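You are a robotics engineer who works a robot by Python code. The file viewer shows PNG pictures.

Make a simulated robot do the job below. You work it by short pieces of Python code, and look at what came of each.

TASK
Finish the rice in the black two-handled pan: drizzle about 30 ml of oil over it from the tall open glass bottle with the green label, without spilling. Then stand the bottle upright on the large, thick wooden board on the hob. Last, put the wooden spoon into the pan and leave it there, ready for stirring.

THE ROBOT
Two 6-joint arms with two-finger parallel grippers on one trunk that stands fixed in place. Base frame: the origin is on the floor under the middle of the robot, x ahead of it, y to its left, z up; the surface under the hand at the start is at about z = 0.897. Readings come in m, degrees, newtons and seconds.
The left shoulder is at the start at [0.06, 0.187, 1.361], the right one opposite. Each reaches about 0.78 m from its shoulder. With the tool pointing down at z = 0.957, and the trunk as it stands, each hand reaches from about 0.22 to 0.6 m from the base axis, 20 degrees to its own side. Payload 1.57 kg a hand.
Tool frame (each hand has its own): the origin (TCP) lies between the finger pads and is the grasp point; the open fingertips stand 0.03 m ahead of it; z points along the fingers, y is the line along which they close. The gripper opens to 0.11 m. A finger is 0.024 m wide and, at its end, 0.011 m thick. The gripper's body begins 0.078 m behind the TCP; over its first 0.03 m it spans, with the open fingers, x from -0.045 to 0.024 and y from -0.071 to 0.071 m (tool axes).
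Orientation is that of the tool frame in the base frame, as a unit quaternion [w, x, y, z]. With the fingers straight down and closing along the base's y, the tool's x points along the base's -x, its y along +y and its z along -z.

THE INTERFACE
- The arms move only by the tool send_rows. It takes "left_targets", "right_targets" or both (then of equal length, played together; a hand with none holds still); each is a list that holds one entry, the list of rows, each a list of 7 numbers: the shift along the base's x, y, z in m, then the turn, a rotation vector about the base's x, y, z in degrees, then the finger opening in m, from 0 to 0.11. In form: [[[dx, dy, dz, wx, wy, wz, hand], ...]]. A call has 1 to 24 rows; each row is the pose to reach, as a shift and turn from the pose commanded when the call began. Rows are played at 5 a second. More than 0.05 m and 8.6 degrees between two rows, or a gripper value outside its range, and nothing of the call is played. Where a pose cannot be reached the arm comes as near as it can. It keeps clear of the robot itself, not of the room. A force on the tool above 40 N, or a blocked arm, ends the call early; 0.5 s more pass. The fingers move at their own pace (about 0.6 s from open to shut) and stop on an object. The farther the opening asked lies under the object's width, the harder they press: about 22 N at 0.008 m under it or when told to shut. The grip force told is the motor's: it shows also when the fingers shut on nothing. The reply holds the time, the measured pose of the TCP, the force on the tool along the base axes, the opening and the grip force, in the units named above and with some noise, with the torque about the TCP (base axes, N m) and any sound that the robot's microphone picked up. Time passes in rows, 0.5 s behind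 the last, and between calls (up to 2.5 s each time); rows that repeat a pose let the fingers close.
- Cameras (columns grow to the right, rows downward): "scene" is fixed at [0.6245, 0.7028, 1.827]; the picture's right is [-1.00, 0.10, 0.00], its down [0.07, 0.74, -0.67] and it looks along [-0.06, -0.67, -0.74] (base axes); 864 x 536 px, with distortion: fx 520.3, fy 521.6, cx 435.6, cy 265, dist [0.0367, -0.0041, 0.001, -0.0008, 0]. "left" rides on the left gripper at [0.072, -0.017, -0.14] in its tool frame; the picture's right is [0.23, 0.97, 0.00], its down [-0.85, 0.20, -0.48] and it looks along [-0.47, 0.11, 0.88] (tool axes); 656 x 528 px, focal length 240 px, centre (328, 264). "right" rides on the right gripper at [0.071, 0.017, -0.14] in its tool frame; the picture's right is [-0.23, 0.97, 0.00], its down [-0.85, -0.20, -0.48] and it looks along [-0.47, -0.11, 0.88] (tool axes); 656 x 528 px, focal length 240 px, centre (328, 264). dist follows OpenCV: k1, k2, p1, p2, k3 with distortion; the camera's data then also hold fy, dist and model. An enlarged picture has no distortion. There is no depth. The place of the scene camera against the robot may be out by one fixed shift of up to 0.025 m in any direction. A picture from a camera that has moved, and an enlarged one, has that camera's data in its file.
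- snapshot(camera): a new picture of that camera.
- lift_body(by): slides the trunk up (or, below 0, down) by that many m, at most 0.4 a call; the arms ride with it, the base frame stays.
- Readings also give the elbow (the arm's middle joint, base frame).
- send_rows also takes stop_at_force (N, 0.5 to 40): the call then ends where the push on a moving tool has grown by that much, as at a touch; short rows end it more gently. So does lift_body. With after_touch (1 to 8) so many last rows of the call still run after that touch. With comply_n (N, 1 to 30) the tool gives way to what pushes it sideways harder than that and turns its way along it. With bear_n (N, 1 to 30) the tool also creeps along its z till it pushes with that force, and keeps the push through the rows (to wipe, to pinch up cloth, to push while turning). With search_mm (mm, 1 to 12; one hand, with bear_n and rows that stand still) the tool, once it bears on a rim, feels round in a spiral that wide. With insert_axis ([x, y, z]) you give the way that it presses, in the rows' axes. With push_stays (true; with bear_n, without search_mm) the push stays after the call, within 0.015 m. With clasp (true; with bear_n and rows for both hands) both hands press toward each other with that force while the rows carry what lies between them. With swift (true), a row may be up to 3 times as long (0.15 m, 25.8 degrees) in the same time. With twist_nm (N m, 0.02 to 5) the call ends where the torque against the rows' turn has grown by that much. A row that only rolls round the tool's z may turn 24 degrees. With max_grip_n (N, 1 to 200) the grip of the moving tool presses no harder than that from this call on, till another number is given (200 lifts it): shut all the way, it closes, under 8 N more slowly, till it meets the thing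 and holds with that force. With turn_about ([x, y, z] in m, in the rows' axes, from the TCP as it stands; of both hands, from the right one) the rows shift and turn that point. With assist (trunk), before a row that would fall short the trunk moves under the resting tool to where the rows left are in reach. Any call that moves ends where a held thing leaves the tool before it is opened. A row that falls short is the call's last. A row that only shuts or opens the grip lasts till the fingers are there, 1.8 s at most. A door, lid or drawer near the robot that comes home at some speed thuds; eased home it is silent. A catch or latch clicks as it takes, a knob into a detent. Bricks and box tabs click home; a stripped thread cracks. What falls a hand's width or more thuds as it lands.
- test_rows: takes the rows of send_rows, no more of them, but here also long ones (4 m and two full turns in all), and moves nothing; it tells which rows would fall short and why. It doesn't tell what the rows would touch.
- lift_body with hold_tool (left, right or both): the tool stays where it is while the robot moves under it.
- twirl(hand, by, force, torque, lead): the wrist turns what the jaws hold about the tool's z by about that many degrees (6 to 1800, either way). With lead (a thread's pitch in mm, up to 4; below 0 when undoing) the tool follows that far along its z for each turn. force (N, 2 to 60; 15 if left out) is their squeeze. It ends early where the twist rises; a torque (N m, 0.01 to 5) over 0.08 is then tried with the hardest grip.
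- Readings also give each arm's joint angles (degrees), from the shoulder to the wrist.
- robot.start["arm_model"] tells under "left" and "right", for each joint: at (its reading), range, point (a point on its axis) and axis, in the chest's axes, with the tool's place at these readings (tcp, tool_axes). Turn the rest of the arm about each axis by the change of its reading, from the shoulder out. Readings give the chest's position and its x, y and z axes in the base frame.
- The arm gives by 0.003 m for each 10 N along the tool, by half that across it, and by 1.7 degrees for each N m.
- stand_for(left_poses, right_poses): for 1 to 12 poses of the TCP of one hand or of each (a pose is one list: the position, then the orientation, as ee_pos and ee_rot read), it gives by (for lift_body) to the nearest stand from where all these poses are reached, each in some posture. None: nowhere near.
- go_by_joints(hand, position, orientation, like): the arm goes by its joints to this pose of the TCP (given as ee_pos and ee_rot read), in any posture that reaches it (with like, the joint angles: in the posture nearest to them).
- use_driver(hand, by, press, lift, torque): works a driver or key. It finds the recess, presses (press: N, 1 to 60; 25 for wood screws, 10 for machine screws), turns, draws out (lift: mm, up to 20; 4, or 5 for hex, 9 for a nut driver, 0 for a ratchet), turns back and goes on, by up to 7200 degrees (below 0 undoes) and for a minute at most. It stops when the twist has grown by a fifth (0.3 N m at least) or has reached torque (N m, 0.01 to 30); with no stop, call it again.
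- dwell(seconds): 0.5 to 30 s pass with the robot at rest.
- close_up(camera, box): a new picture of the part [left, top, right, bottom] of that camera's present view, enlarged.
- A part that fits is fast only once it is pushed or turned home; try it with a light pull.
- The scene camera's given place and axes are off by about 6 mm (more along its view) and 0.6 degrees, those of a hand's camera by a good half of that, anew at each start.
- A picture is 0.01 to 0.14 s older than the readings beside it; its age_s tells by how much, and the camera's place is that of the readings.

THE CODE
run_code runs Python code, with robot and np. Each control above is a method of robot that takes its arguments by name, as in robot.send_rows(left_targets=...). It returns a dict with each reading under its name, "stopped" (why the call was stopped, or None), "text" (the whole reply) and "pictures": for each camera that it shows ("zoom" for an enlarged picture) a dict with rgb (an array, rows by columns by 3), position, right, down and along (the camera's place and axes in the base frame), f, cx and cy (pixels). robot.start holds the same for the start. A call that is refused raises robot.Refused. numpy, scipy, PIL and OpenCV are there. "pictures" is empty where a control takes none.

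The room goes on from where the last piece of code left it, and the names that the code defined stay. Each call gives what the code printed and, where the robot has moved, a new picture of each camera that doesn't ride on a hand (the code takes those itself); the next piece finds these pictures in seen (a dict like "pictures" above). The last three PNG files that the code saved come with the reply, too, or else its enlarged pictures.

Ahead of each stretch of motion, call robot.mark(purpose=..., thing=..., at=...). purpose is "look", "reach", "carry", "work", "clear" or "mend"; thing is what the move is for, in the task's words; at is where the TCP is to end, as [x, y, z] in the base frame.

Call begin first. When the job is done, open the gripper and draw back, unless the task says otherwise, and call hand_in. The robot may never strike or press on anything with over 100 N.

Request:
begin()

```text
The code runs in /workdir/runs/start0.
clock: 0.0
left_ee_pos: [0.4491, 0.1403, 1.2576]
left_ee_rot: [-0.001, 0.0, 1.0, -0.001]
left_contact_force: [-0.3, 0.4, -0.1]
left_torque: [0.01, 0.01, -0.02]
left_opening: 0.1099
left_gripper_force: 0.0
left_joint angles: [-7.0, 26.4, 0.0, 94.6, 0.0, 59.0, 7.0]
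left_elbow: [0.2159, 0.1686, 1.6022]
right_ee_pos: [0.428, -0.2149, 1.3327]
right_ee_rot: [-0.001, 0.0, 1.0, 0.0]
right_contact_force: [0.0, 0.0, 0.4]
right_torque: [0.0, 0.0, 0.04]
right_opening: 0.1099
right_gripper_force: 0.0
right_joint angles: [4.1, 17.5, 0.0, 90.6, 0.0, 71.8, -4.1]
right_elbow: [0.1788, -0.1953, 1.6226]
trunk travel left (down, up): [-0.889, 0.101]
chest position: [0.0022, 0.0001, 1.3614]
chest axes: [[1.0, -0.0002, -0.0013], [0.0002, 1.0, 0.0002], [0.0013, -0.0002, 1.0]]
at 0 s; pictures: scene
```

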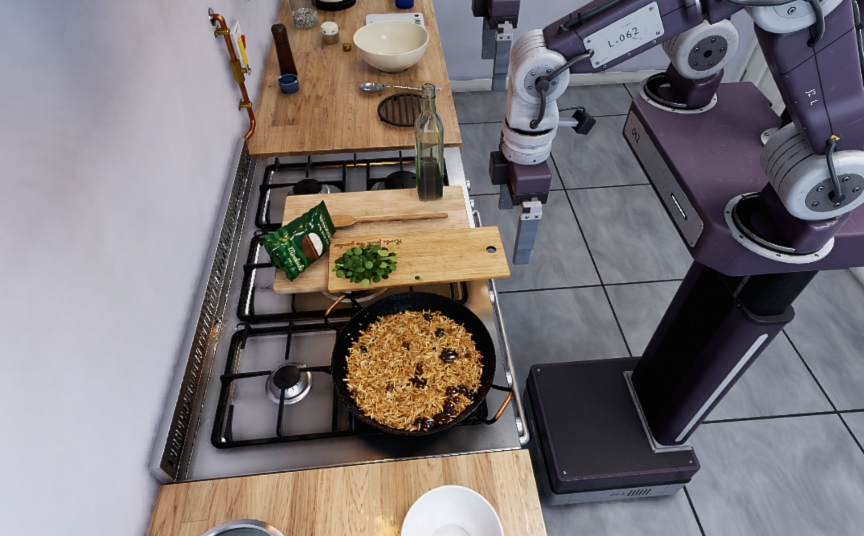

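```python
from PIL import Image
import json
print(robot.start.keys())
print(robot.start['arm_model'])
def save(p,name):
    Image.fromarray(np.asarray(p['rgb']).astype('uint8')).save(name)
S0=robot.start['pictures']['scene']
print({k:v for k,v in S0.items() if k!='rgb'})
z=robot.close_up(camera='scene',box=[240,60,540,320]); Z0=z['pictures']['zoom']; save(Z0,'z0.png')
print({k:v for k,v in Z0.items() if k!='rgb'},Z0['rgb'].shape)
L0=robot.snapshot(camera='left')['pictures']['left']; save(L0,'l0.png')
R0=robot.snapshot(camera='right')['pictures']['right']; save(R0,'r0.png')
print({k:v for k,v in L0.items() if k!='rgb'})
print({k:v for k,v in R0.items() if k!='rgb'})
```

```text
dict_keys(['stopped', 'text', 'clock', 'left_ee_pos', 'left_ee_rot', 'left_contact_force', 'left_torque', 'left_opening', 'left_gripper_force', 'left_joint angles', 'left_elbow', 'right_ee_pos', 'right_ee_rot', 'right_contact_force', 'right_torque', 'right_opening', 'right_gripper_force', 'right_joint angles', 'right_elbow', 'trunk travel left (down, up)', 'chest position', 'chest axes', 'pictures', 'arm_model'])
{'left': {'at': [-7.0, 26.41, 0.0, 94.58, -0.01, 58.99, 6.98], 'range': [[-129.0, 129.0], [-18.0, 155.0], [0.0, 0.0], [2.0, 147.0], [-164.0, 164.0], [-55.0, 115.0], [-172.0, 172.0]], 'point': [[0.0583, 0.1876, -0.0996], [0.0582, 0.1877, 0.0004], [0.0959, 0.183, 0.0772], [0.2137, 0.1686, 0.2416], [0.2992, 0.1581, 0.2289], [0.4447, 0.1402, 0.1412], [0.4448, 0.1402, 0.0712]], 'axis': [[-0.0013, 0.0002, 1.0], [0.1218, 0.9925, 0.0], [0.0, 0.0, 0.0], [0.1218, 0.9925, 0.0], [-0.8516, 0.1046, 0.5137], [0.1219, 0.9925, 0.0], [-0.0017, 0.0002, 1.0]], 'slides': [False, False, False, False, False, False, False], 'tcp': [0.4451, 0.1402, -0.1018], 'tool_axes': [[-1.0, 0.0003, -0.0017], [0.0003, 1.0, -0.0002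], [0.0017, -0.0002, -1.0]]}, 'right': {'at': [4.06, 17.51, 0.0, 90.64, 0.0, 71.82, -4.05], 'range': [[-129.0, 129.0], [-18.0, 155.0], [0.0, 0.0], [2.0, 147.0], [-164.0, 164.0], [-55.0, 115.0], [-172.0, 172.0]], 'point': [[0.0583, -0.1871, -0.0995], [0.0582, -0.1871, 0.0005], [0.0838, -0.1889, 0.0822], [0.1753, -0.1954, 0.263], [0.2619, -0.2015, 0.2698], [0.424, -0.213, 0.2168], [0.4241, -0.213, 0.1468]], 'axis': [[0.0013, -0.0002, -1.0], [0.0708, 0.9975, -0.0001], [0.0, 0.0, 0.0], [0.0708, 0.9975, -0.0001], [0.9483, -0.0673, -0.3102], [0.0708, 0.9975, -0.0002], [0.0018, -0.0003, -1.0]], 'slides': [False, False, False, False, False, False, False], 'tcp': [0.4244, -0.2131, -0.0262], 'tool_axes': [[-1.0, 0.0001, -0.0018], [0.0001, 1.0, -0.0003], [0.0018, -0.0003, -1.0]]}}
{'position': array([0.6245, 0.7028, 1.827 ]), 'right': array([-0.9954,  0.0954,  0.    ]), 'down': array([ 0.0709,  0.7396, -0.6693]), 'along': array([-0.0638, -0.6662, -0.743 ]), 'f': 520.3, 'cx': 435.6, 'cy': 265.0, 'fy': 521.6, 'dist': array([ 0.0367, -0.0041,  0.001 , -0.0008,  0.    ]), 'model': 'radial', 'age_s': 0.044}
{'position': array([0.6245, 0.7028, 1.827 ]), 'right': array([-0.9954,  0.0954,  0.    ]), 'down': array([ 0.0709,  0.7396, -0.6693]), 'along': array([-0.0638, -0.6662, -0.743 ]), 'f': 1082.8, 'cx': 525.7, 'cy': 423.4, 'age_s': 0.044} (538, 864, 3)
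{'position': array([0.377 , 0.1239, 1.397 ]), 'right': array([-2.259e-01,  9.742e-01,  9.000e-04]), 'down': array([0.856 , 0.1982, 0.4774]), 'along': array([ 0.4649,  0.1086, -0.8787]), 'f': 240.1, 'cx': 328.0, 'cy': 264.0, 'age_s': 0.013}
{'position': array([ 0.3554, -0.1965,  1.4729]), 'right': array([ 2.283e-01,  9.736e-01, -1.000e-04]), 'down': array([ 0.8555, -0.2006,  0.4774]), 'along': array([ 0.4648, -0.1091, -0.8787]), 'f': 240.1, 'cx': 328.0, 'cy': 264.0, 'age_s': 0.021}
at 0 s; pictures: z0.png, l0.png, r0.png
```

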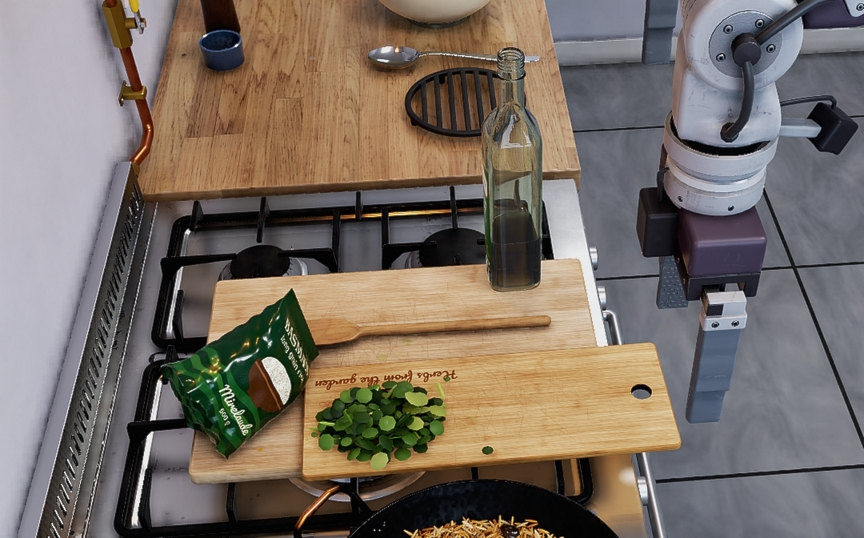

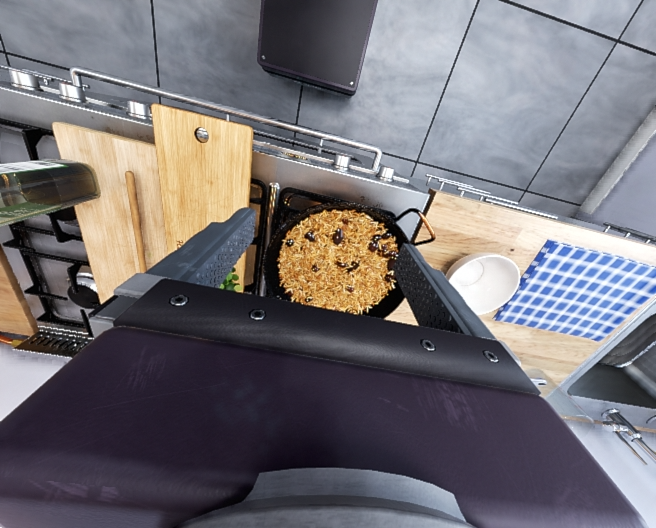

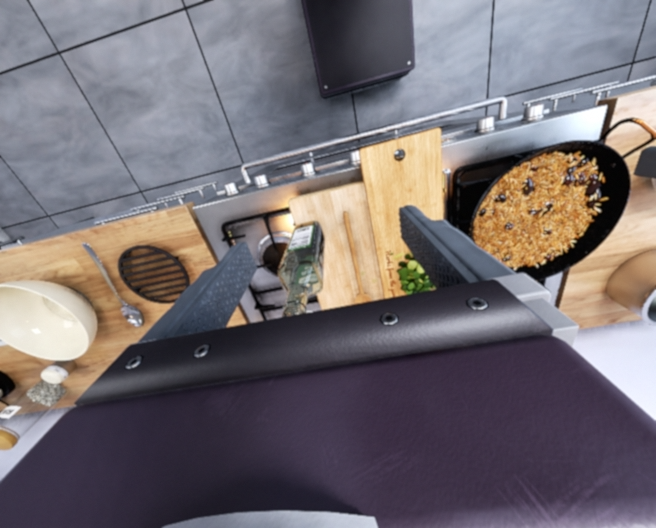

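```python
def cu(cam,box,name):
    z=robot.close_up(camera=cam,box=box)['pictures']['zoom']; save(z,name); 
    print(name,{k:(np.round(v,4).tolist() if isinstance(v,np.ndarray) else v) for k,v in z.items() if k!='rgb'},z['rgb'].shape)
    return z
Zb=cu('scene',[370,75,490,210],'a.png')
Zs=cu('scene',[300,175,480,285],'b.png')
Zp=cu('scene',[315,275,535,445],'c.png')
```

```text
a.png {'position': [0.6245, 0.7028, 1.827], 'right': [-0.9954, 0.0954, 0.0], 'down': [0.0709, 0.7396, -0.6693], 'along': [-0.0638, -0.6662, -0.743], 'f': 2086.6, 'cx': 454.2, 'cy': 757.3, 'age_s': 0.044} (538, 864, 3)
b.png {'position': [0.6245, 0.7028, 1.827], 'right': [-0.9954, 0.0954, 0.0], 'down': [0.0709, 0.7396, -0.6693], 'along': [-0.0638, -0.6662, -0.743], 'f': 2503.5, 'cx': 650.3, 'cy': 436.6, 'age_s': 0.044} (538, 864, 3)
c.png {'position': [0.6245, 0.7028, 1.827], 'right': [-0.9954, 0.0954, 0.0], 'down': [0.0709, 0.7396, -0.6693], 'along': [-0.0638, -0.6662, -0.743], 'f': 1658.4, 'cx': 465.3, 'cy': -31.8, 'age_s': 0.044} (538, 864, 3)
at 0 s; pictures: a.png, b.png, c.png
```

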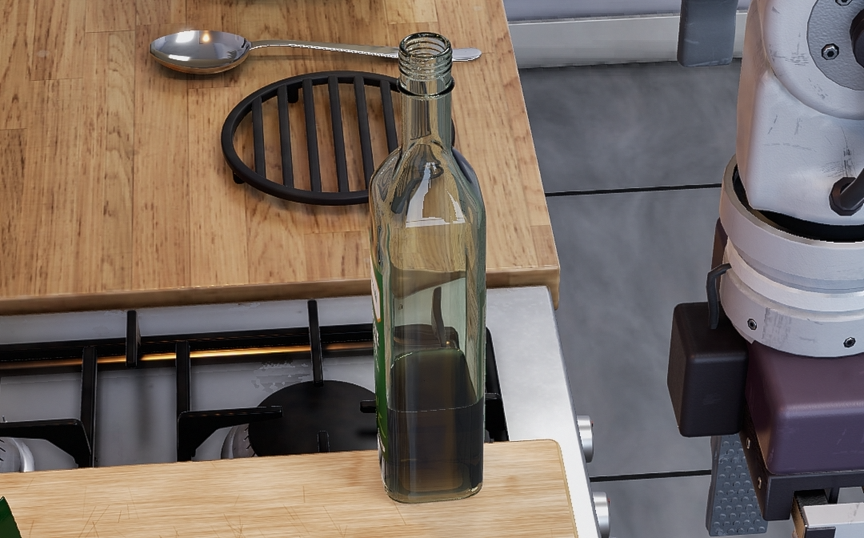

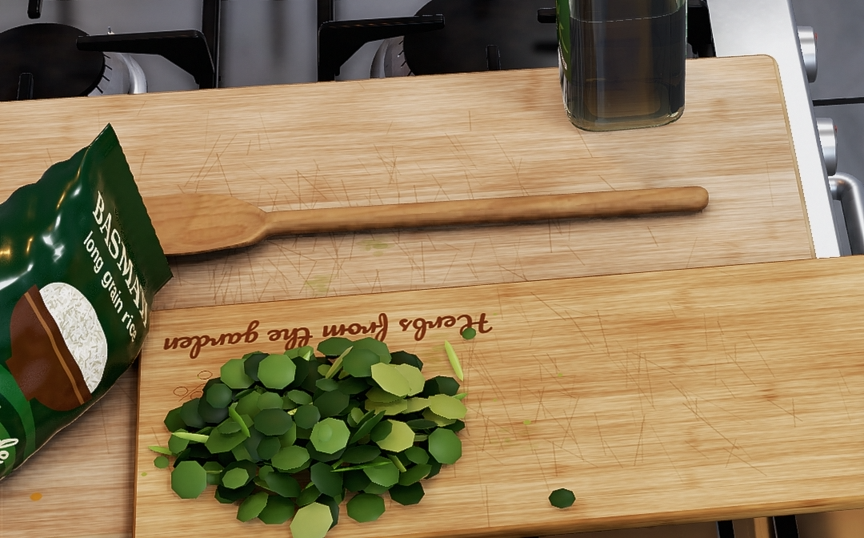

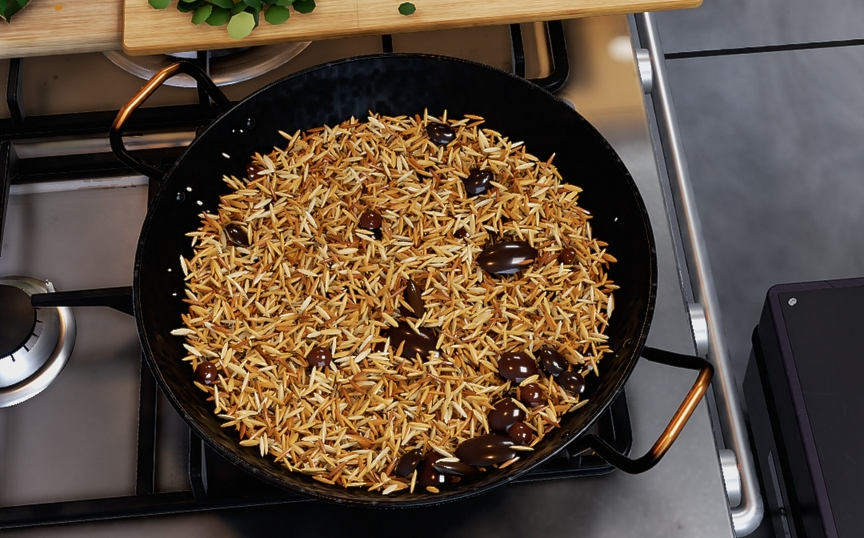

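```python
Lb=cu('left',[0,90,260,300],'a.png')
Lp=cu('left',[250,170,450,330],'b.png')
Rb=cu('right',[250,120,460,330],'c.png')
```

```text
a.png {'position': [0.377, 0.1239, 1.397], 'right': [-0.2259, 0.9742, 0.0009], 'down': [0.856, 0.1982, 0.4774], 'along': [0.4649, 0.1086, -0.8787], 'f': 603.7, 'cx': 824.7, 'cy': 437.5, 'age_s': 0.013} (528, 656, 3)
b.png {'position': [0.377, 0.1239, 1.397], 'right': [-0.2259, 0.9742, 0.0009], 'down': [0.856, 0.1982, 0.4774], 'along': [0.4649, 0.1086, -0.8787], 'f': 787.5, 'cx': 255.8, 'cy': 309.9, 'age_s': 0.013} (528, 656, 3)
c.png {'position': [0.3554, -0.1965, 1.4729], 'right': [0.2283, 0.9736, -0.0001], 'down': [0.8555, -0.2006, 0.4774], 'along': [0.4648, -0.1091, -0.8787], 'f': 603.7, 'cx': 260.1, 'cy': 362.1, 'age_s': 0.021} (528, 656, 3)
at 0 s; pictures: a.png, b.png, c.png
```

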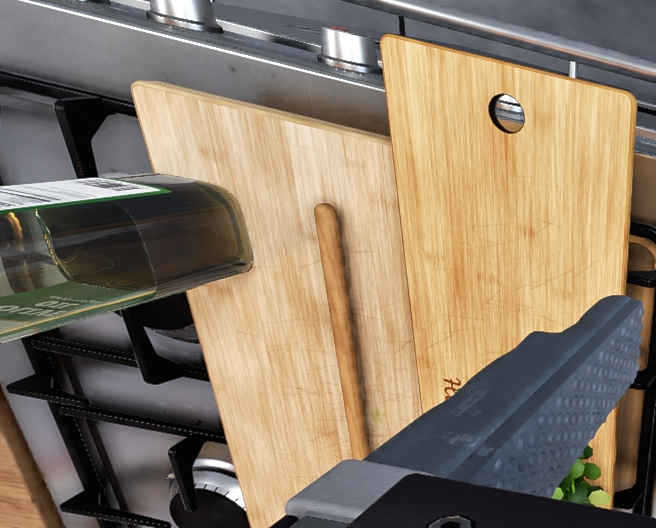

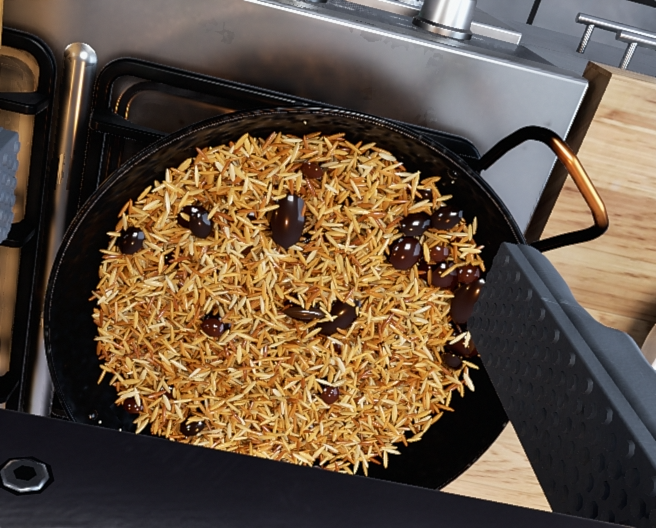

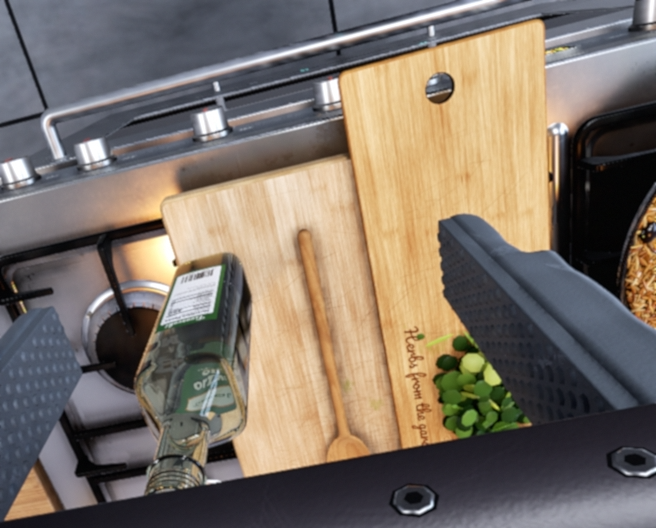

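```python
import cv2
from scipy.spatial.transform import Rotation as Rot
from scipy.optimize import least_squares
np.set_printoptions(precision=4,suppress=True)
def ray(p,uv,shift=None):
    u,v=uv
    if 'dist' in p:
        K=np.array([[p['f'],0,p['cx']],[0,p['fy'],p['cy']],[0,0,1]])
        x,y=cv2.undistortPoints(np.array([[[u,v]]],float),K,np.array(p['dist']))[0,0]
    else:
        x=(u-p['cx'])/p['f']; y=(v-p['cy'])/p['f']
    d=x*np.array(p['right'])+y*np.array(p['down'])+np.array(p['along'])
    o=np.array(p['position'],float)
    if shift is not None: o=o+shift
    return o,d/np.linalg.norm(d)
def tri(rays):
    A=np.zeros((3,3));b=np.zeros(3)
    for o,d in rays:
        M=np.eye(3)-np.outer(d,d);A+=M;b+=M@o
    X=np.linalg.solve(A,b)
    return X,[float(np.round(np.linalg.norm((X-o)-d*((X-o)@d)),4)) for o,d in rays]
def onz(r,z):
    o,d=r; return o+d*(z-o[2])/d[2]
def proj(p,X,shift=None):
    o=np.array(p['position'],float)
    if shift is not None:o=o+shift
    X=np.atleast_2d(X)-o
    c=np.stack([X@p['right'],X@p['down'],X@p['along']],1)
    if 'dist' in p:
        K=np.array([[p['f'],0,p['cx']],[0,p['fy'],p['cy']],[0,0,1]])
        return cv2.projectPoints(c,np.zeros(3),np.zeros(3),K,np.array(p['dist']))[0][:,0]
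    return np.stack([p['f']*c[:,0]/c[:,2]+p['cx'],p['f']*c[:,1]/c[:,2]+p['cy']],1)
pts={'hole':[(Z0,(641,391)),(Lb,(507,113)),(Rb,(439,87))],
'spoon_end':[(Zs,(708,197)),(Lb,(324,204)),(Rb,(304,230))],
'thick_corner':[(Zs,(774,57)),(Lb,(132,85)),(Rb,(162,204))],
'thin1':[(Z0,(654,344)),(Lb,(383,36)),(Rb,(340,73))],
'thin2':[(Z0,(680,446)),(Lb,(633,93)),(Rb,(543,19))],
'date':[(Zp,(507,257)),(Lp,(287,220))],
'date2':[(Zp,(370,220)),(Lp,(212,326))],
'date3':[(Zp,(319,357)),(Lp,(329,393))],
'date4':[(Zp,(440,132)),(Lp,(131,240))],
'date5':[(Zp,(517,366)),(Lp,(404,251))],
}
for k,v in pts.items():
    print(k,tri([ray(*a) for a in v]), tri([ray(*a) for a in v[1:]]) if len(v)>2 else '')
```

```text
hole (array([ 0.4224, -0.073 ,  0.9865]), [0.0099, 0.0112, 0.0048]) (array([ 0.4229, -0.0707,  0.9638]), [0.0013, 0.0013])
spoon_end (array([ 0.5051, -0.1924,  0.9839]), [0.0125, 0.0122, 0.0035]) (array([ 0.5084, -0.1936,  0.9617]), [0.0, 0.0])
thick_corner (array([ 0.4595, -0.3016,  0.9776]), [0.0131, 0.0131, 0.0037]) (array([ 0.4621, -0.308 ,  0.952 ]), [0.001, 0.001])
thin1 (array([ 0.397 , -0.1427,  0.9858]), [0.0102, 0.0118, 0.0049]) (array([ 0.3969, -0.1432,  0.9624]), [0.0022, 0.0022])
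thin2 (array([0.3948, 0.0026, 0.9849]), [0.0075, 0.0087, 0.0044]) (array([0.3941, 0.0066, 0.9664]), [0.001, 0.001])
date (array([0.544 , 0.1772, 0.9762]), [0.006, 0.006]) 
date2 (array([0.6228, 0.1477, 0.9789]), [0.008, 0.008]) 
date3 (array([0.6573, 0.233 , 0.9736]), [0.0074, 0.0074]) 
date4 (array([0.5751, 0.0905, 0.9841]), [0.0085, 0.0085]) 
date5 (array([0.5467, 0.2489, 0.9769]), [0.0054, 0.0054])
at 0 s; pictures: none, as the robot has not moved
```

```python
names=list(pts)
def camid(p):
    return 0 if p['position'][2]>1.7 else (1 if p['position'][1]>0 else 2)
def adj(p,t,w):
    R=Rot.from_rotvec(w).as_matrix(); q=dict(p)
    q['position']=np.array(p['position'])+t
    for k in('right','down','along'): q[k]=R@np.array(p[k])
    return q
def res(x):
    r=[]
    C=x[:18].reshape(3,6); P=x[18:].reshape(-1,3)
    for i,k in enumerate(names):
        for p,uv in pts[k]:
            c=C[camid(p)]; q=adj(p,c[:3],c[3:])
            r+=list((proj(q,P[i])[0]-np.array(uv))/ (p['f']/600*1.2 if camid(p) else p['f']/1000*1.2))
    r+=list(C[0,:3]/0.016)+list(C[0,3:]/np.radians(0.45))
    for j in(1,2): r+=list(C[j,:3]/0.0025)+list(C[j,3:]/np.radians(0.25))
    return np.array(r)
x0=np.concatenate([np.zeros(18)]+[tri([ray(*a) for a in pts[k]])[0] for k in names])
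s=least_squares(res,x0); C=s.x[:18].reshape(3,6);P=s.x[18:].reshape(-1,3)
print(s.cost); print(C[:,:3],np.degrees(C[:,3:]))
for k,X in zip(names,P): print(k,X)
print(np.round(s.fun,1))
def A(p):
    c=C[camid(p)]; return adj(p,c[:3],c[3:])
```

```text
6.346345263261427
[[-0.002   0.0082 -0.0122]
 [-0.001   0.0004  0.0025]
 [ 0.0011 -0.0006 -0.0022]] [[ 0.4491 -0.014   0.0724]
 [-0.1457  0.0348 -0.0815]
 [-0.0796 -0.0452 -0.0158]]
hole [ 0.4229 -0.0727  0.9649]
spoon_end [ 0.5075 -0.195   0.9644]
thick_corner [ 0.4609 -0.3076  0.957 ]
thin1 [ 0.3969 -0.1447  0.9642]
thin2 [0.3942 0.0048 0.9641]
date [0.5472 0.1828 0.9519]
date2 [0.6275 0.1526 0.9573]
date3 [0.662  0.2408 0.9552]
date4 [0.5792 0.0924 0.9586]
date5 [0.5496 0.2574 0.9556]
[ 0.2  0.7 -0.4 -0.1  0.2  0.2  0.1  0.1 -0.2  0.7 -0.2 -0.8 -0.6 -0.1
 -0.  -0.1  0.1 -0.2 -0.3  0.2  0.2 -1.   0.3  1.1  0.8 -0.7  0.4  0.8
 -0.5 -0.3 -0.3 -0.2  0.2 -0.2 -0.  -0.   0.  -0.  -0.1 -0.1  0.1 -0.1
  0.3  0.3 -0.2  0.2 -0.1 -0.1  0.1 -0.1 -0.1  0.5 -0.8  1.  -0.   0.2
 -0.4  0.2  1.  -0.6  0.1 -0.3  0.4 -0.2 -0.9 -0.3 -0.2 -0.1]
at 0 s; pictures: none, as the robot has not moved
```

```python
Zb1=cu('scene',[380,135,480,210],'a.png')
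Zb2=cu('scene',[380,75,480,150],'b.png')
Rb2=cu('right',[255,210,365,325],'c.png')
```

```text
a.png {'position': [0.6245, 0.7028, 1.827], 'right': [-0.9954, 0.0954, 0.0], 'down': [0.0709, 0.7396, -0.6693], 'along': [-0.0638, -0.6662, -0.743], 'f': 3745.7, 'cx': 472.0, 'cy': 932.1, 'age_s': 0.044} (538, 864, 3)
b.png {'position': [0.6245, 0.7028, 1.827], 'right': [-0.9954, 0.0954, 0.0], 'down': [0.0709, 0.7396, -0.6693], 'along': [-0.0638, -0.6662, -0.743], 'f': 3761.8, 'cx': 471.9, 'cy': 1365.3, 'age_s': 0.044} (538, 864, 3)
c.png {'position': [0.3554, -0.1965, 1.4729], 'right': [0.2283, 0.9736, -0.0001], 'down': [0.8555, -0.2006, 0.4774], 'along': [0.4648, -0.1091, -0.8787], 'f': 1102.4, 'cx': 410.6, 'cy': 247.9, 'age_s': 0.021} (528, 656, 3)
at 0 s; pictures: a.png, b.png, c.png
```

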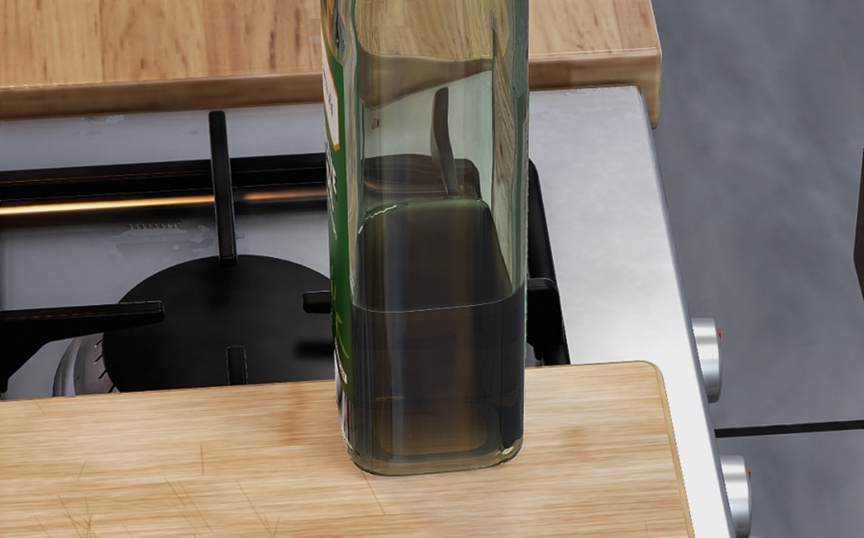

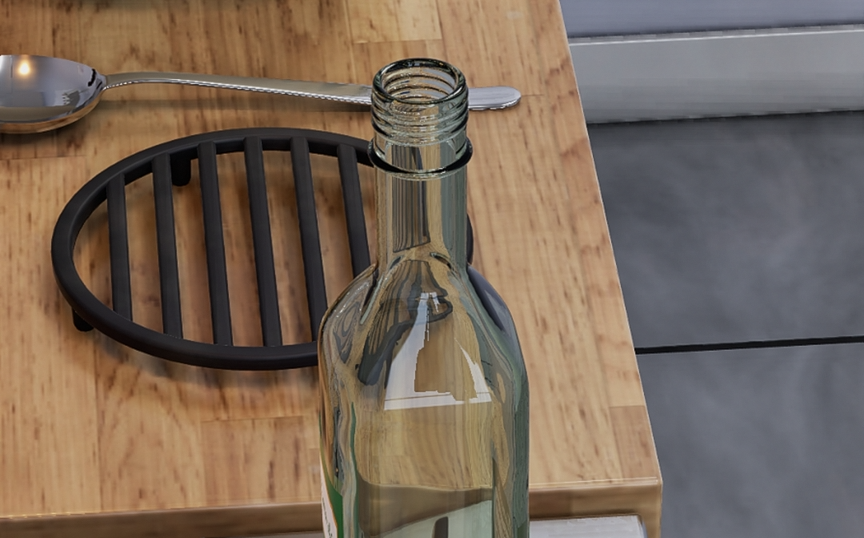

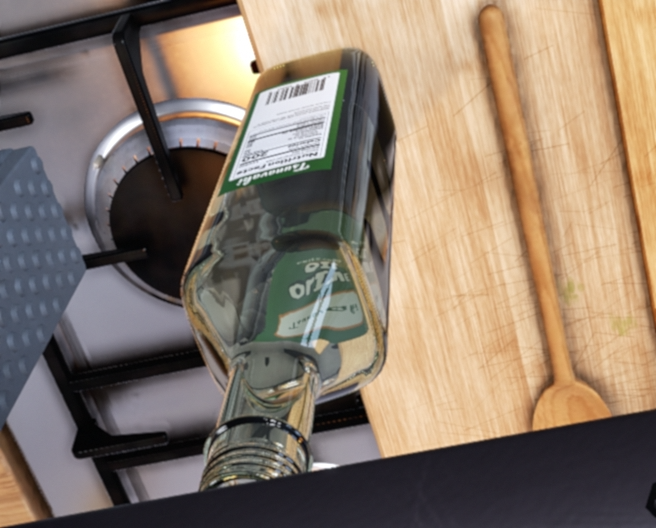

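```python
Lb2=cu('left',[0,140,120,240],'a.png')
Zs2=cu('scene',[255,185,395,285],'b.png')
Rb3=cu('right',[310,200,420,310],'c.png')
```

```text
a.png {'position': [0.377, 0.1239, 1.397], 'right': [-0.2259, 0.9742, 0.0009], 'down': [0.856, 0.1982, 0.4774], 'along': [0.4649, 0.1086, -0.8787], 'f': 1267.7, 'cx': 1731.8, 'cy': 654.7, 'age_s': 0.013} (528, 656, 3)
b.png {'position': [0.6245, 0.7028, 1.827], 'right': [-0.9954, 0.0954, 0.0], 'down': [0.0709, 0.7396, -0.6693], 'along': [-0.0638, -0.6662, -0.743], 'f': 2806.2, 'cx': 1025.9, 'cy': 429.9, 'age_s': 0.044} (538, 864, 3)
c.png {'position': [0.3554, -0.1965, 1.4729], 'right': [0.2283, 0.9736, -0.0001], 'down': [0.8555, -0.2006, 0.4774], 'along': [0.4648, -0.1091, -0.8787], 'f': 1152.5, 'cx': 150.4, 'cy': 307.2, 'age_s': 0.021} (528, 656, 3)
at 0 s; pictures: a.png, b.png, c.png
```

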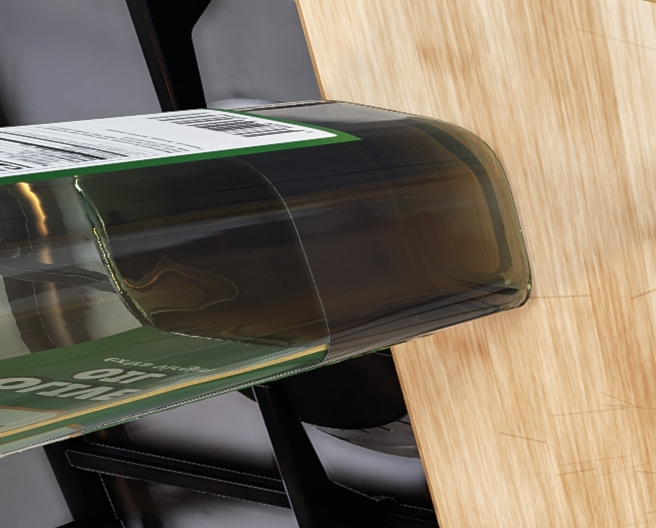

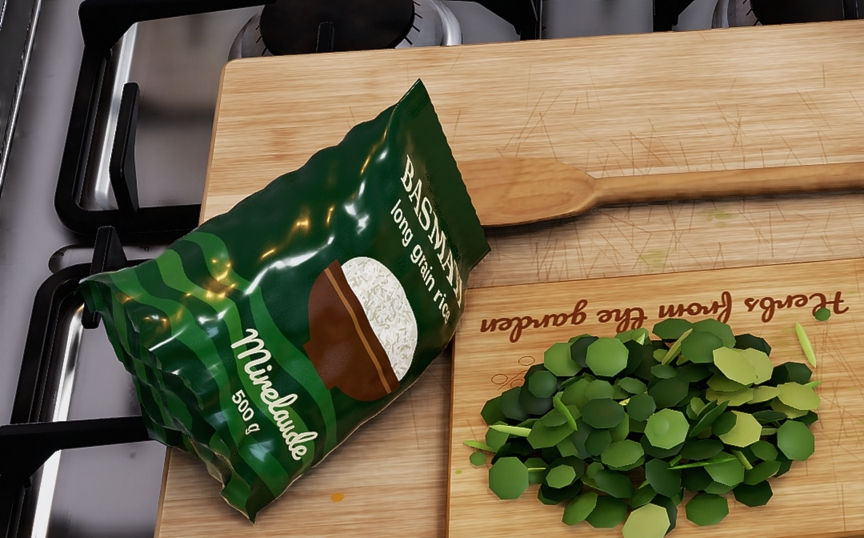

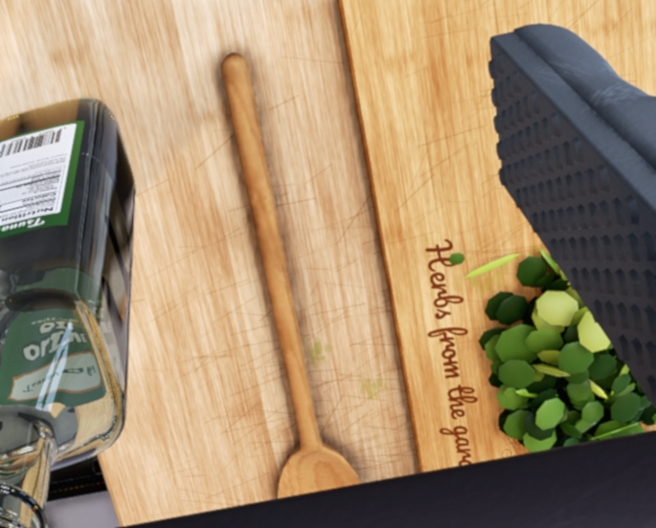

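```python
def rsq(a,r,n=8):
    out=[]
    for k,(sx,sy) in enumerate([(1,1),(-1,1),(-1,-1),(1,-1)]):
        for t in np.linspace(k*np.pi/2,(k+1)*np.pi/2,n):
            out.append([sx*(a-r)+r*np.cos(t),sy*(a-r)+r*np.sin(t)])
    return np.array(out)
def ring(cx,cy,yaw,a,r,z):
    q=rsq(a,r); c,s_=np.cos(yaw),np.sin(yaw)
    return np.c_[cx+c*q[:,0]-s_*q[:,1],cy+s_*q[:,0]+c*q[:,1],np.full(len(q),z)]
from scipy.spatial import ConvexHull
def sd(poly,uv):
    h=ConvexHull(poly); return np.max(h.equations[:,:2]@np.array(uv)+h.equations[:,2])
obs=[(Zb1,[(321,10),(328,200),(335,380),(529,10),(527,280),(524,420),(400,475),(470,470)]),
(Zb2,[(320,420),(323,530),(529,420),(529,530)]),
(Rb2,[(186,270),(252,95),(397,150),(388,330),(285,61),(340,49)]),
(Lb2,[(0,127),(300,101),(0,455),(500,311),(521,215),(530,270)])]
def rb(x):
    cx,cy,yaw,a,r,z0=x
    Pp=np.vstack([ring(cx,cy,yaw,a,r,z0+0.004),ring(cx,cy,yaw,a-0.003,r-0.002,z0),ring(cx,cy,yaw,a,r,z0+0.19)])
    o=[]
    for p,l in obs:
        poly=proj(A(p),Pp)
        dist=np.linalg.norm(A(p)['position']-np.array([cx,cy,1.0]))
        o+=[sd(poly,uv)/p['f']*dist*1000 for uv in l]
    o.append((z0-0.956)/0.002)
    return o
sb=least_squares(rb,[0.54,-0.28,0,0.03,0.01,0.956],x_scale=[.01,.01,.1,.01,.01,.01]); print(sb.x,np.degrees(sb.x[2]),np.round(sb.fun,1))
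bx,by,byaw,ba,br,bz=sb.x
def zon(p,uv,xy):
    o,d=ray(A(p),uv); t=((np.array(xy)-o[:2])@d[:2])/(d[:2]@d[:2]); return o+t*d
print('mouth',zon(Zb2,(419,82),(bx,by)))
print('ring',zon(Zb2,(421,150),(bx,by)),tri([ray(A(Zb2),(421,150)),ray(A(Rb2),(257,455))]))
print('neckbase',zon(Zb2,(422,265),(bx,by)))
print('shoulder',zon(Zb2,(424,375),(bx,by)))
o,d=ray(A(Zb2),(419,82)); D=np.linalg.norm(zon(Zb2,(419,82),(bx,by))-o); 
print('mouth w',np.linalg.norm(zon(Zb2,(372,84),(bx,by))-zon(Zb2,(467,84),(bx,by))), 'inner',np.linalg.norm(zon(Zb2,(382,84),(bx,by))-zon(Zb2,(457,84),(bx,by))))
print('oil level front',zon(Zb1,(430,309),(bx,by+ba-0.002)),zon(Lb2,(315,280),(bx+0.005,by+ba-0.002)))
from PIL import ImageDraw
def overlay(p,polys,name,adjust=True):
    im=Image.fromarray(np.asarray(p['rgb']).astype('uint8')); dr=ImageDraw.Draw(im)
    for Pp in polys:
        uv=proj(A(p) if adjust else p,Pp); dr.line([tuple(u) for u in uv]+[tuple(uv[0])],fill=(255,0,0),width=1)
    im.save(name)
rings=[ring(bx,by,byaw,ba,br,bz+h) for h in(0.002,0.075,0.185)]
overlay(Zb,rings,'a.png');overlay(Rb2,rings,'b.png');overlay(Lb2,rings,'c.png')
```

```text
[ 0.5428 -0.2849  0.015   0.0317  0.0186  0.9567] 0.8605860808428879 [ 0.2  0.1 -0.1 -0.4  0.2 -0.1 -1.  -1.1  0.1  0.4 -0.5  0.   0.8 -0.6
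  1.3  0.1 -1.5 -1.8  1.1  0.2 -0.1 -1.6  1.7  0.4  0.4]
mouth [ 0.5434 -0.2849  1.2473]
ring [ 0.543  -0.2849  1.2256] (array([ 0.5426, -0.286 ,  1.2245]), [0.0005, 0.0005])
neckbase [ 0.5431 -0.2849  1.1874]
shoulder [ 0.5429 -0.2849  1.1489]
mouth w 0.027464304874990617 inner 0.021683889393406323
oil level front [ 0.5446 -0.2554  1.03  ] [ 0.5449 -0.2565  1.0273]
at 0 s; pictures: a.png, b.png, c.png
```

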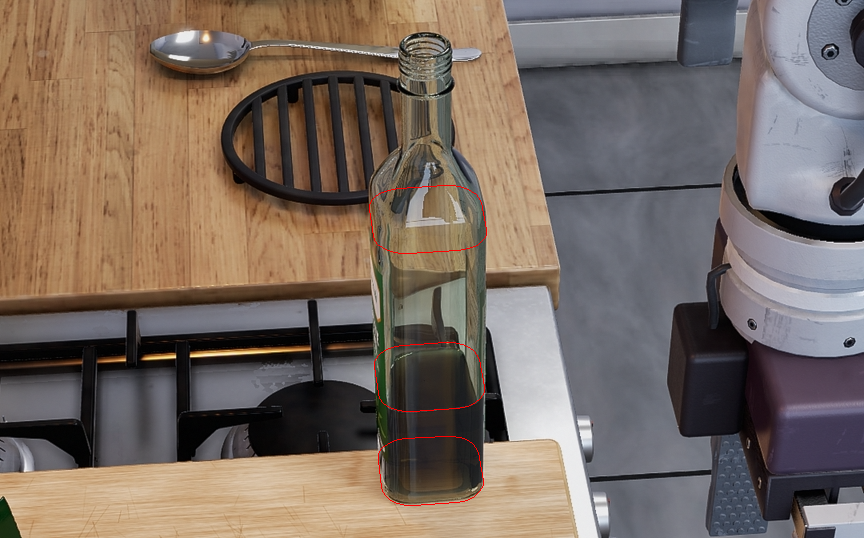

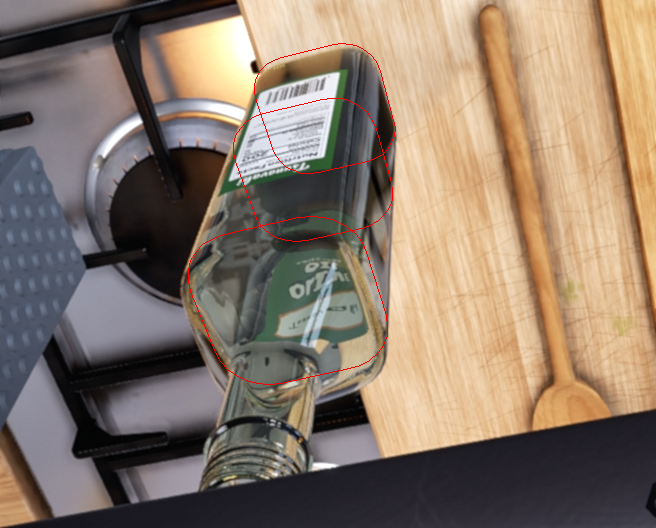

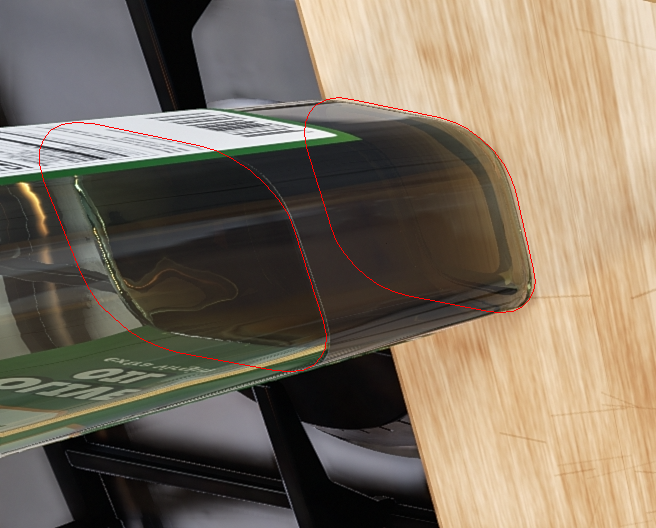

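```python
rimS=[(133,280),(160,190),(240,103),(330,62),(410,53),(500,70),(590,125),(645,210),(657,280),(640,355),(580,438),(500,486),(400,508),(300,494),(200,440),(150,365)]
rimL=[(45,320),(60,250),(120,175),(200,125),(300,107),(400,125),(480,178),(520,235),(60,400),(490,440)]
def rp(x):
    o=[]
    for p,l in((Zp,rimS),(Lp,rimL)):
        for uv in l:
            X=onz(ray(A(p),uv),x[2]); o.append((np.linalg.norm(X[:2]-x[:2])-x[3])*1000)
    return o
sp=least_squares(rp,[0.6,0.2,0.99,0.15]);print('pan rim',sp.x,np.round(sp.fun,1))
for nm,p,uv,z in [('handleA',Zp,(140,95),1.0),('handleB',Zp,(685,412),1.0),('spoon end',Zs,(708,197),0.964),('spoon mid',Zs,(480,210),0.964),('spoon neck',Zs,(268,223),0.964),('spoon neckR',Rb3,(311,446),0.964),('spoon endR',Rb3,(233,53),0.964),('bowl a',Zs2,(460,160),0.966),('bowl b',Zs2,(485,226),0.966),
 ('bag top1',Zs2,(420,79),1.0),('bag top2',Zs2,(490,250),1.0),('bag b1',Zs2,(80,280),0.97),('bag b2',Zs2,(253,521),0.96),
 ('thick c1',Z0,(580,259),0.9565),('thick c2',Z0,(216,281),0.9565),('thick c3',Z0,(189,474),0.9565),('thin c',Z0,(304,473),0.9645),('thin c',Z0,(308,367),0.9645),('herb',Z0,(445,415),0.975)]:
    print(nm,onz(ray(A(p),uv),z))
print(tri([ray(A(Zs),(268,223)),ray(A(Rb3),(311,446))]))
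for t in (2,2,2):
    r=robot.dwell(seconds=t); print(r['clock'],r['right_contact_force'],r['right_torque'])
print(r['text'])
```

```text
pan rim [0.6146 0.2012 0.9911 0.1489] [ 0.3 -1.  -0.6  0.8  1.3  1.1  0.9  0.7  1.4  1.2  1.4  0.7  0.8  0.1
  1.4 -0.2 -0.2 -0.1 -2.5 -1.3 -1.  -0.4 -1.  -1.5  0.6 -2.9]
handleA [0.763  0.0767 1.    ]
handleB [0.4676 0.3161 1.    ]
spoon end [ 0.5076 -0.1956  0.964 ]
spoon mid [ 0.6207 -0.1968  0.964 ]
spoon neck [ 0.7249 -0.1973  0.964 ]
spoon neckR [ 0.727  -0.1964  0.964 ]
spoon endR [ 0.5075 -0.1953  0.964 ]
bowl a [ 0.7852 -0.2204  0.966 ]
bowl b [ 0.7728 -0.1774  0.966 ]
bag top1 [ 0.7981 -0.2368  1.    ]
bag top2 [ 0.7643 -0.1274  1.    ]
bag b1 [ 0.9413 -0.1564  0.97  ]
bag b2 [ 0.8597 -0.0243  0.96  ]
thick c1 [ 0.4589 -0.3082  0.9565]
thick c2 [ 0.8987 -0.3086  0.9565]
thick c3 [ 0.8979 -0.0103  0.9565]
thin c [0.78   0.006  0.9645]
thin c [ 0.7818 -0.1446  0.9645]
herb [ 0.6347 -0.0499  0.975 ]
(array([ 0.7252, -0.1962,  0.9656]), [0.0006, 0.0006])
2.0 [-0.5, 0.4, 0.1] [0.0, -0.04, -0.01]
4.0 [-0.4, 0.0, 0.1] [-0.03, -0.02, 0.0]
6.0 [0.9, 0.4, 0.0] [-0.02, -0.02, -0.02]
clock: 6.0
left_ee_pos: [0.4494, 0.1402, 1.2579]
left_ee_rot: [-0.001, 0.0, 1.0, -0.001]
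left_contact_force: [-0.3, 0.1, -0.5]
left_mean force: [0.01, 0.07, -0.13]
left_torque: [-0.01, 0.0, 0.0]
left_opening: 0.1099
left_gripper_force: 0.0
left_joint angles: [-7.0, 26.5, 0.0, 94.4, 0.0, 59.2, 7.0]
left_elbow: [0.2159, 0.1686, 1.6022]
right_ee_pos: [0.4285, -0.215, 1.3329]
right_ee_rot: [-0.001, 0.0, 1.0, 0.0]
right_contact_force: [0.9, 0.4, 0.0]
right_mean force: [-0.01, -0.05, -0.14]
right_torque: [-0.02, -0.02, -0.02]
right_opening: 0.1099
right_gripper_force: 0.0
right_joint angles: [4.1, 17.6, 0.0, 90.4, 0.0, 72.0, -4.1]
right_elbow: [0.1782, -0.1952, 1.6239]
trunk travel left (down, up): [-0.889, 0.101]
chest position: [0.0022, 0.0001, 1.3614]
chest axes: [[1.0, 0.0, -0.0013], [0.0, 1.0, 0.0002], [0.0013, -0.0002, 1.0]]
at 6 s; pictures: scene
```

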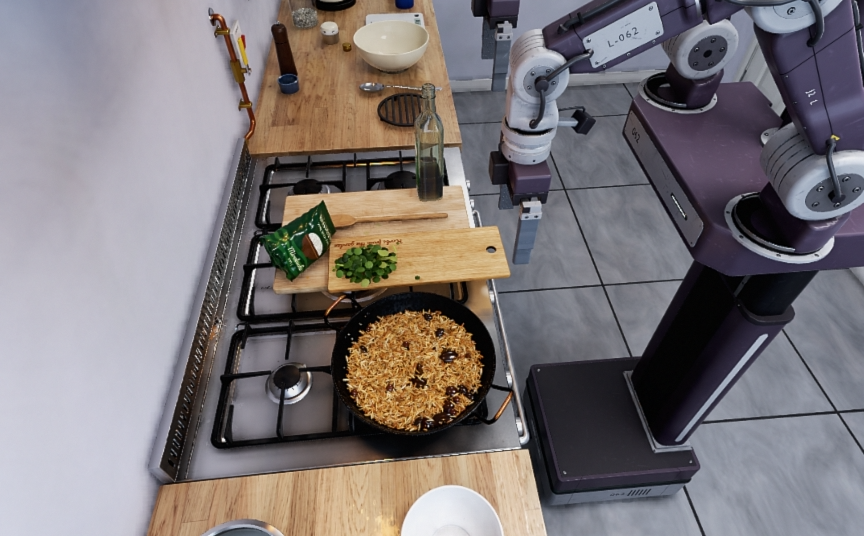

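```python
AM=robot.start['arm_model']; last=r
CH=np.array(robot.start['chest position']); CA=np.array(robot.start['chest axes']).T
IDX=[0,1,3,4,5,6]
def fk(hand,q,dz=0,full=False):
    m=AM[hand]; R=np.eye(3); t=np.zeros(3); js=[]
    for i in range(7):
        p=np.array(m['point'][i]); js.append(R@p+t)
        if i==2: continue
        ax=np.array(m['axis'][i]); ax=ax/np.linalg.norm(ax)
        Ri=Rot.from_rotvec(ax*np.radians(q[i]-m['at'][i])).as_matrix()
        t=t+R@(p-Ri@p); R=R@Ri
    o=CH+[0,0,dz]
    pos=CA@(R@np.array(m['tcp'])+t)+o; Rt=CA@R@np.array(m['tool_axes']).T
    if full: return pos,Rt,[CA@j+o for j in js]
    return pos,Rt
def ik(hand,pos,Rt,q0,dz=0):
    rg=np.array(AM[hand]['range'])[IDX]
    def f(x):
        q=np.zeros(7);q[IDX]=x;p,R=fk(hand,q,dz)
        return np.r_[(p-pos)*1000,np.degrees(Rot.from_matrix(R@Rt.T).as_rotvec())*3]
    x0=np.clip(np.array(q0)[IDX],rg[:,0]+.1,rg[:,1]-.1)
    s=least_squares(f,x0,bounds=(rg[:,0],rg[:,1]),max_nfev=60); q=np.zeros(7);q[IDX]=s.x
    return q,np.linalg.norm(s.fun)
def Rx(a):return Rot.from_euler('x',a,degrees=True).as_matrix()
def Ry(a):return Rot.from_euler('y',a,degrees=True).as_matrix()
def Rz(a):return Rot.from_euler('z',a,degrees=True).as_matrix()
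RD=np.diag([-1.,1,-1])
def Rg(p): return Ry(-(90-p))@RD
def q2R(q): return Rot.from_quat([q[1],q[2],q[3],q[0]]).as_matrix()
def R2q(R):
    q=Rot.from_matrix(R).as_quat(); return [q[3],q[0],q[1],q[2]]
qR=np.array(r['right_joint angles']); print(fk('right',qR))
np.set_printoptions(precision=3,suppress=True,linewidth=170)
hg=0.125
for p,dz in [(35,0),(30,-0.1),(25,-0.15),(20,-0.2),(15,-0.25),(10,-0.3)]:
    R=Rg(p); G=np.array([bx,by,bz+hg])
    print('pitch',p,'dz',dz)
    q,e=ik('right',G-R[:,2]*0.085,R,qR,dz);print('  pre',np.round(q),round(e,1))
    q,e=ik('right',G,R,q,dz);print('  grasp',np.round(q),round(e,1))
    for yaw in (0,15):
        qq=q.copy()
        for tilt,M in [(20,[0.55,-0.15,1.27]),(45,[0.57,0.0,1.21]),(70,[0.59,0.13,1.13]),(92,[0.6,0.18,1.06])]:
            B=Rz(yaw*tilt/92)@Rx(-tilt); T=np.array(M)-B[:,2]*(0.29-hg)
            qq,e=ik('right',T,B@R,qq,dz)
            print('  ',yaw,tilt,T,np.round(qq),round(e,1))
```

```text
(array([ 0.4269, -0.2134,  1.3351]), array([[-1.    ,  0.0001, -0.    ],
       [ 0.0001,  1.    , -0.0001],
       [ 0.    , -0.0001, -1.    ]]))
pitch 35 dz 0
  pre [ 24.  46.   0. 137. -24. -55.  -1.] 10.5
  grasp [ 19.  61.   0. 119. -19. -55.   0.] 0.0
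   0 20 [ 0.55  -0.206  1.115] [ -6.  55.   0. 123.  20. -55. -25.] 2.2
   0 45 [ 0.57  -0.117  1.093] [-27.  66.   0. 101.  61. -55. -63.] 13.2
   0 70 [ 0.59  -0.025  1.074] [ -37.   78.    0.   75.   79.  -55. -101.] 49.2
   0 92 [0.6   0.015 1.066] [ -39.   85.    0.   62.   79.  -55. -125.] 84.5
   15 20 [ 0.553 -0.206  1.115] [ -3.  55.   0. 123.  14. -55. -25.] 2.1
   15 45 [ 0.585 -0.116  1.093] [-24.  66.   0. 103.  48. -55. -60.] 11.1
   15 70 [ 0.621 -0.022  1.074] [ -34.   82.    0.   71.   67.  -55. -100.] 32.3
   15 92 [0.643 0.021 1.066] [ -36.  121.    0.    2.   69.  -55. -143.] 32.5
pitch 30 dz -0.1
  pre [ 26.  29.   0. 146. -28. -55.   3.] 1.7
  grasp [ 20.  43.   0. 129. -22. -52.   4.] 0.0
   0 20 [ 0.55  -0.206  1.115] [ -5.  37.   0. 132.  18. -51. -27.] 0.0
   0 45 [ 0.57  -0.117  1.093] [-27.  49.   0. 114.  57. -55. -65.] 11.5
   0 70 [ 0.59  -0.025  1.074] [ -37.   60.    0.   91.   75.  -55. -102.] 44.8
   0 92 [0.6   0.015 1.066] [ -39.   66.    0.   81.   75.  -55. -125.] 75.8
   15 20 [ 0.553 -0.206  1.115] [ -2.  37.   0. 132.  11. -51. -25.] 0.0
   15 45 [ 0.585 -0.116  1.093] [-23.  49.   0. 116.  43. -55. -61.] 7.9
   15 70 [ 0.621 -0.022  1.074] [-33.  63.   0.  90.  60. -55. -97.] 28.6
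   15 92 [0.643 0.021 1.066] [ -35.   72.    0.   74.   59.  -55. -121.] 49.6
pitch 25 dz -0.15
  pre [ 29.  22.   0. 147. -34. -54.   7.] 6.9
  grasp [ 20.  36.   0. 132. -23. -54.   5.] 0.0
   0 20 [ 0.55  -0.206  1.115] [ -3.  29.   0. 135.  15. -51. -26.] 0.0
   0 45 [ 0.57  -0.117  1.093] [-25.  40.   0. 120.  51. -55. -64.] 12.0
   0 70 [ 0.59  -0.025  1.074] [ -36.   52.    0.   98.   70.  -55. -101.] 40.4
   0 92 [0.6   0.015 1.066] [ -38.   57.    0.   89.   71.  -55. -125.] 66.3
   15 20 [ 0.553 -0.206  1.115] [ -1.  30.   0. 135.   8. -51. -24.] 0.0
   15 45 [ 0.585 -0.116  1.093] [-21.  41.   0. 121.  37. -55. -59.] 7.8
   15 70 [ 0.621 -0.022  1.074] [-32.  54.   0.  98.  53. -55. -94.] 24.9
   15 92 [0.643 0.021 1.066] [ -34.   63.    0.   84.   52.  -55. -118.] 41.8
pitch 20 dz -0.2
  pre [ 31.  14.   0. 147. -40. -53.  14.] 11.9
  grasp [ 21.  29.   0. 134. -25. -54.   7.] 0.0
   0 20 [ 0.55  -0.206  1.115] [ -2.  22.   0. 136.  11. -50. -26.] 0.0
   0 45 [ 0.57  -0.117  1.093] [-24.  33.   0. 124.  46. -55. -64.] 10.3
   0 70 [ 0.59  -0.025  1.074] [ -35.   44.    0.  104.   64.  -55. -100.] 34.4
   0 92 [0.6   0.015 1.066] [ -38.   49.    0.   95.   66.  -55. -125.] 55.4
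   15 20 [ 0.553 -0.206  1.115] [  1.  22.   0. 136.   4. -49. -23.] 0.0
   15 45 [ 0.585 -0.116  1.093] [-19.  34.   0. 125.  31. -55. -58.] 5.5
   15 70 [ 0.621 -0.022  1.074] [-30.  47.   0. 104.  46. -55. -92.] 19.4
   15 92 [0.643 0.021 1.066] [ -32.   54.    0.   92.   45.  -55. -115.] 32.0
pitch 15 dz -0.25
  pre [ 33.   7.   0. 147. -43. -53.  19.] 13.3
  grasp [ 22.  22.   0. 135. -26. -54.  10.] 0.0
   0 20 [ 0.55  -0.206  1.115] [ -0.  15.   0. 137.   7. -48. -24.] 0.0
   0 45 [ 0.57  -0.117  1.093] [-22.  26.   0. 127.  40. -55. -64.] 6.4
   0 70 [ 0.59  -0.025  1.074] [ -34.   37.    0.  109.   58.  -55. -100.] 26.6
   0 92 [0.6   0.015 1.066] [ -37.   42.    0.  100.   61.  -55. -125.] 42.7
   15 20 [ 0.553 -0.206  1.115] [  2.  15.   0. 136.  -1. -47. -20.] 0.0
   15 45 [ 0.585 -0.116  1.093] [-17.  27.   0. 127.  24. -55. -56.] 1.2
   15 70 [ 0.621 -0.022  1.074] [-28.  40.   0. 109.  38. -55. -89.] 11.9
   15 92 [0.643 0.021 1.066] [ -31.   47.    0.   98.   37.  -55. -112.] 20.2
pitch 10 dz -0.3
  pre [ 33.   1.   0. 147. -45. -53.  23.] 11.6
  grasp [ 22.  16.   0. 135. -27. -53.  13.] 0.0
   0 20 [ 0.55  -0.206  1.115] [  1.   9.   0. 135.   3. -45. -22.] 0.0
   0 45 [ 0.57  -0.117  1.093] [-20.  20.   0. 128.  34. -55. -63.] 0.7
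   0 70 [ 0.59  -0.025  1.074] [-33.  30.   0. 112.  52. -55. -99.] 16.9
   0 92 [0.6   0.015 1.066] [ -37.   36.    0.  104.   56.  -55. -125.] 28.2
   15 20 [ 0.553 -0.206  1.115] [  4.   9.   0. 135.  -6. -45. -17.] 0.0
   15 45 [ 0.585 -0.116  1.093] [-14.  20.   0. 128.  17. -52. -55.] 0.0
   15 70 [ 0.621 -0.022  1.074] [-26.  34.   0. 112.  30. -55. -86.] 2.7
   15 92 [0.643 0.021 1.066] [ -28.   41.    0.  102.   29.  -55. -109.] 6.7
at 6 s; pictures: none, as the robot has not moved
```

```python
Zg=cu('scene',[470,90,610,280],'a.png')
T=np.array(r['left_ee_pos'])
def box(x0,x1,y0,y1,z): return T+np.array([[x0,y0,z],[x1,y0,z],[x1,y1,z],[x0,y1,z]])
overlay(Zg,[box(-0.024,0.045,-0.071,0.071,0.078),box(-0.012,0.012,0.055,0.066,-0.03),box(0.03,0.065,-0.025,0.025,0.11),box(0.03,0.065,-0.025,0.025,0.16),box(-0.077,-0.067,-0.022,-0.012,0.14)],'b.png')
```

```text
a.png {'position': [0.6245, 0.7028, 1.827], 'right': [-0.9954, 0.0954, 0.0], 'down': [0.0709, 0.7396, -0.6693], 'along': [-0.0638, -0.6662, -0.743], 'f': 1479.8, 'cx': 135.9, 'cy': 494.9, 'age_s': 0.048} (538, 864, 3)
at 6 s; pictures: a.png, b.png
```

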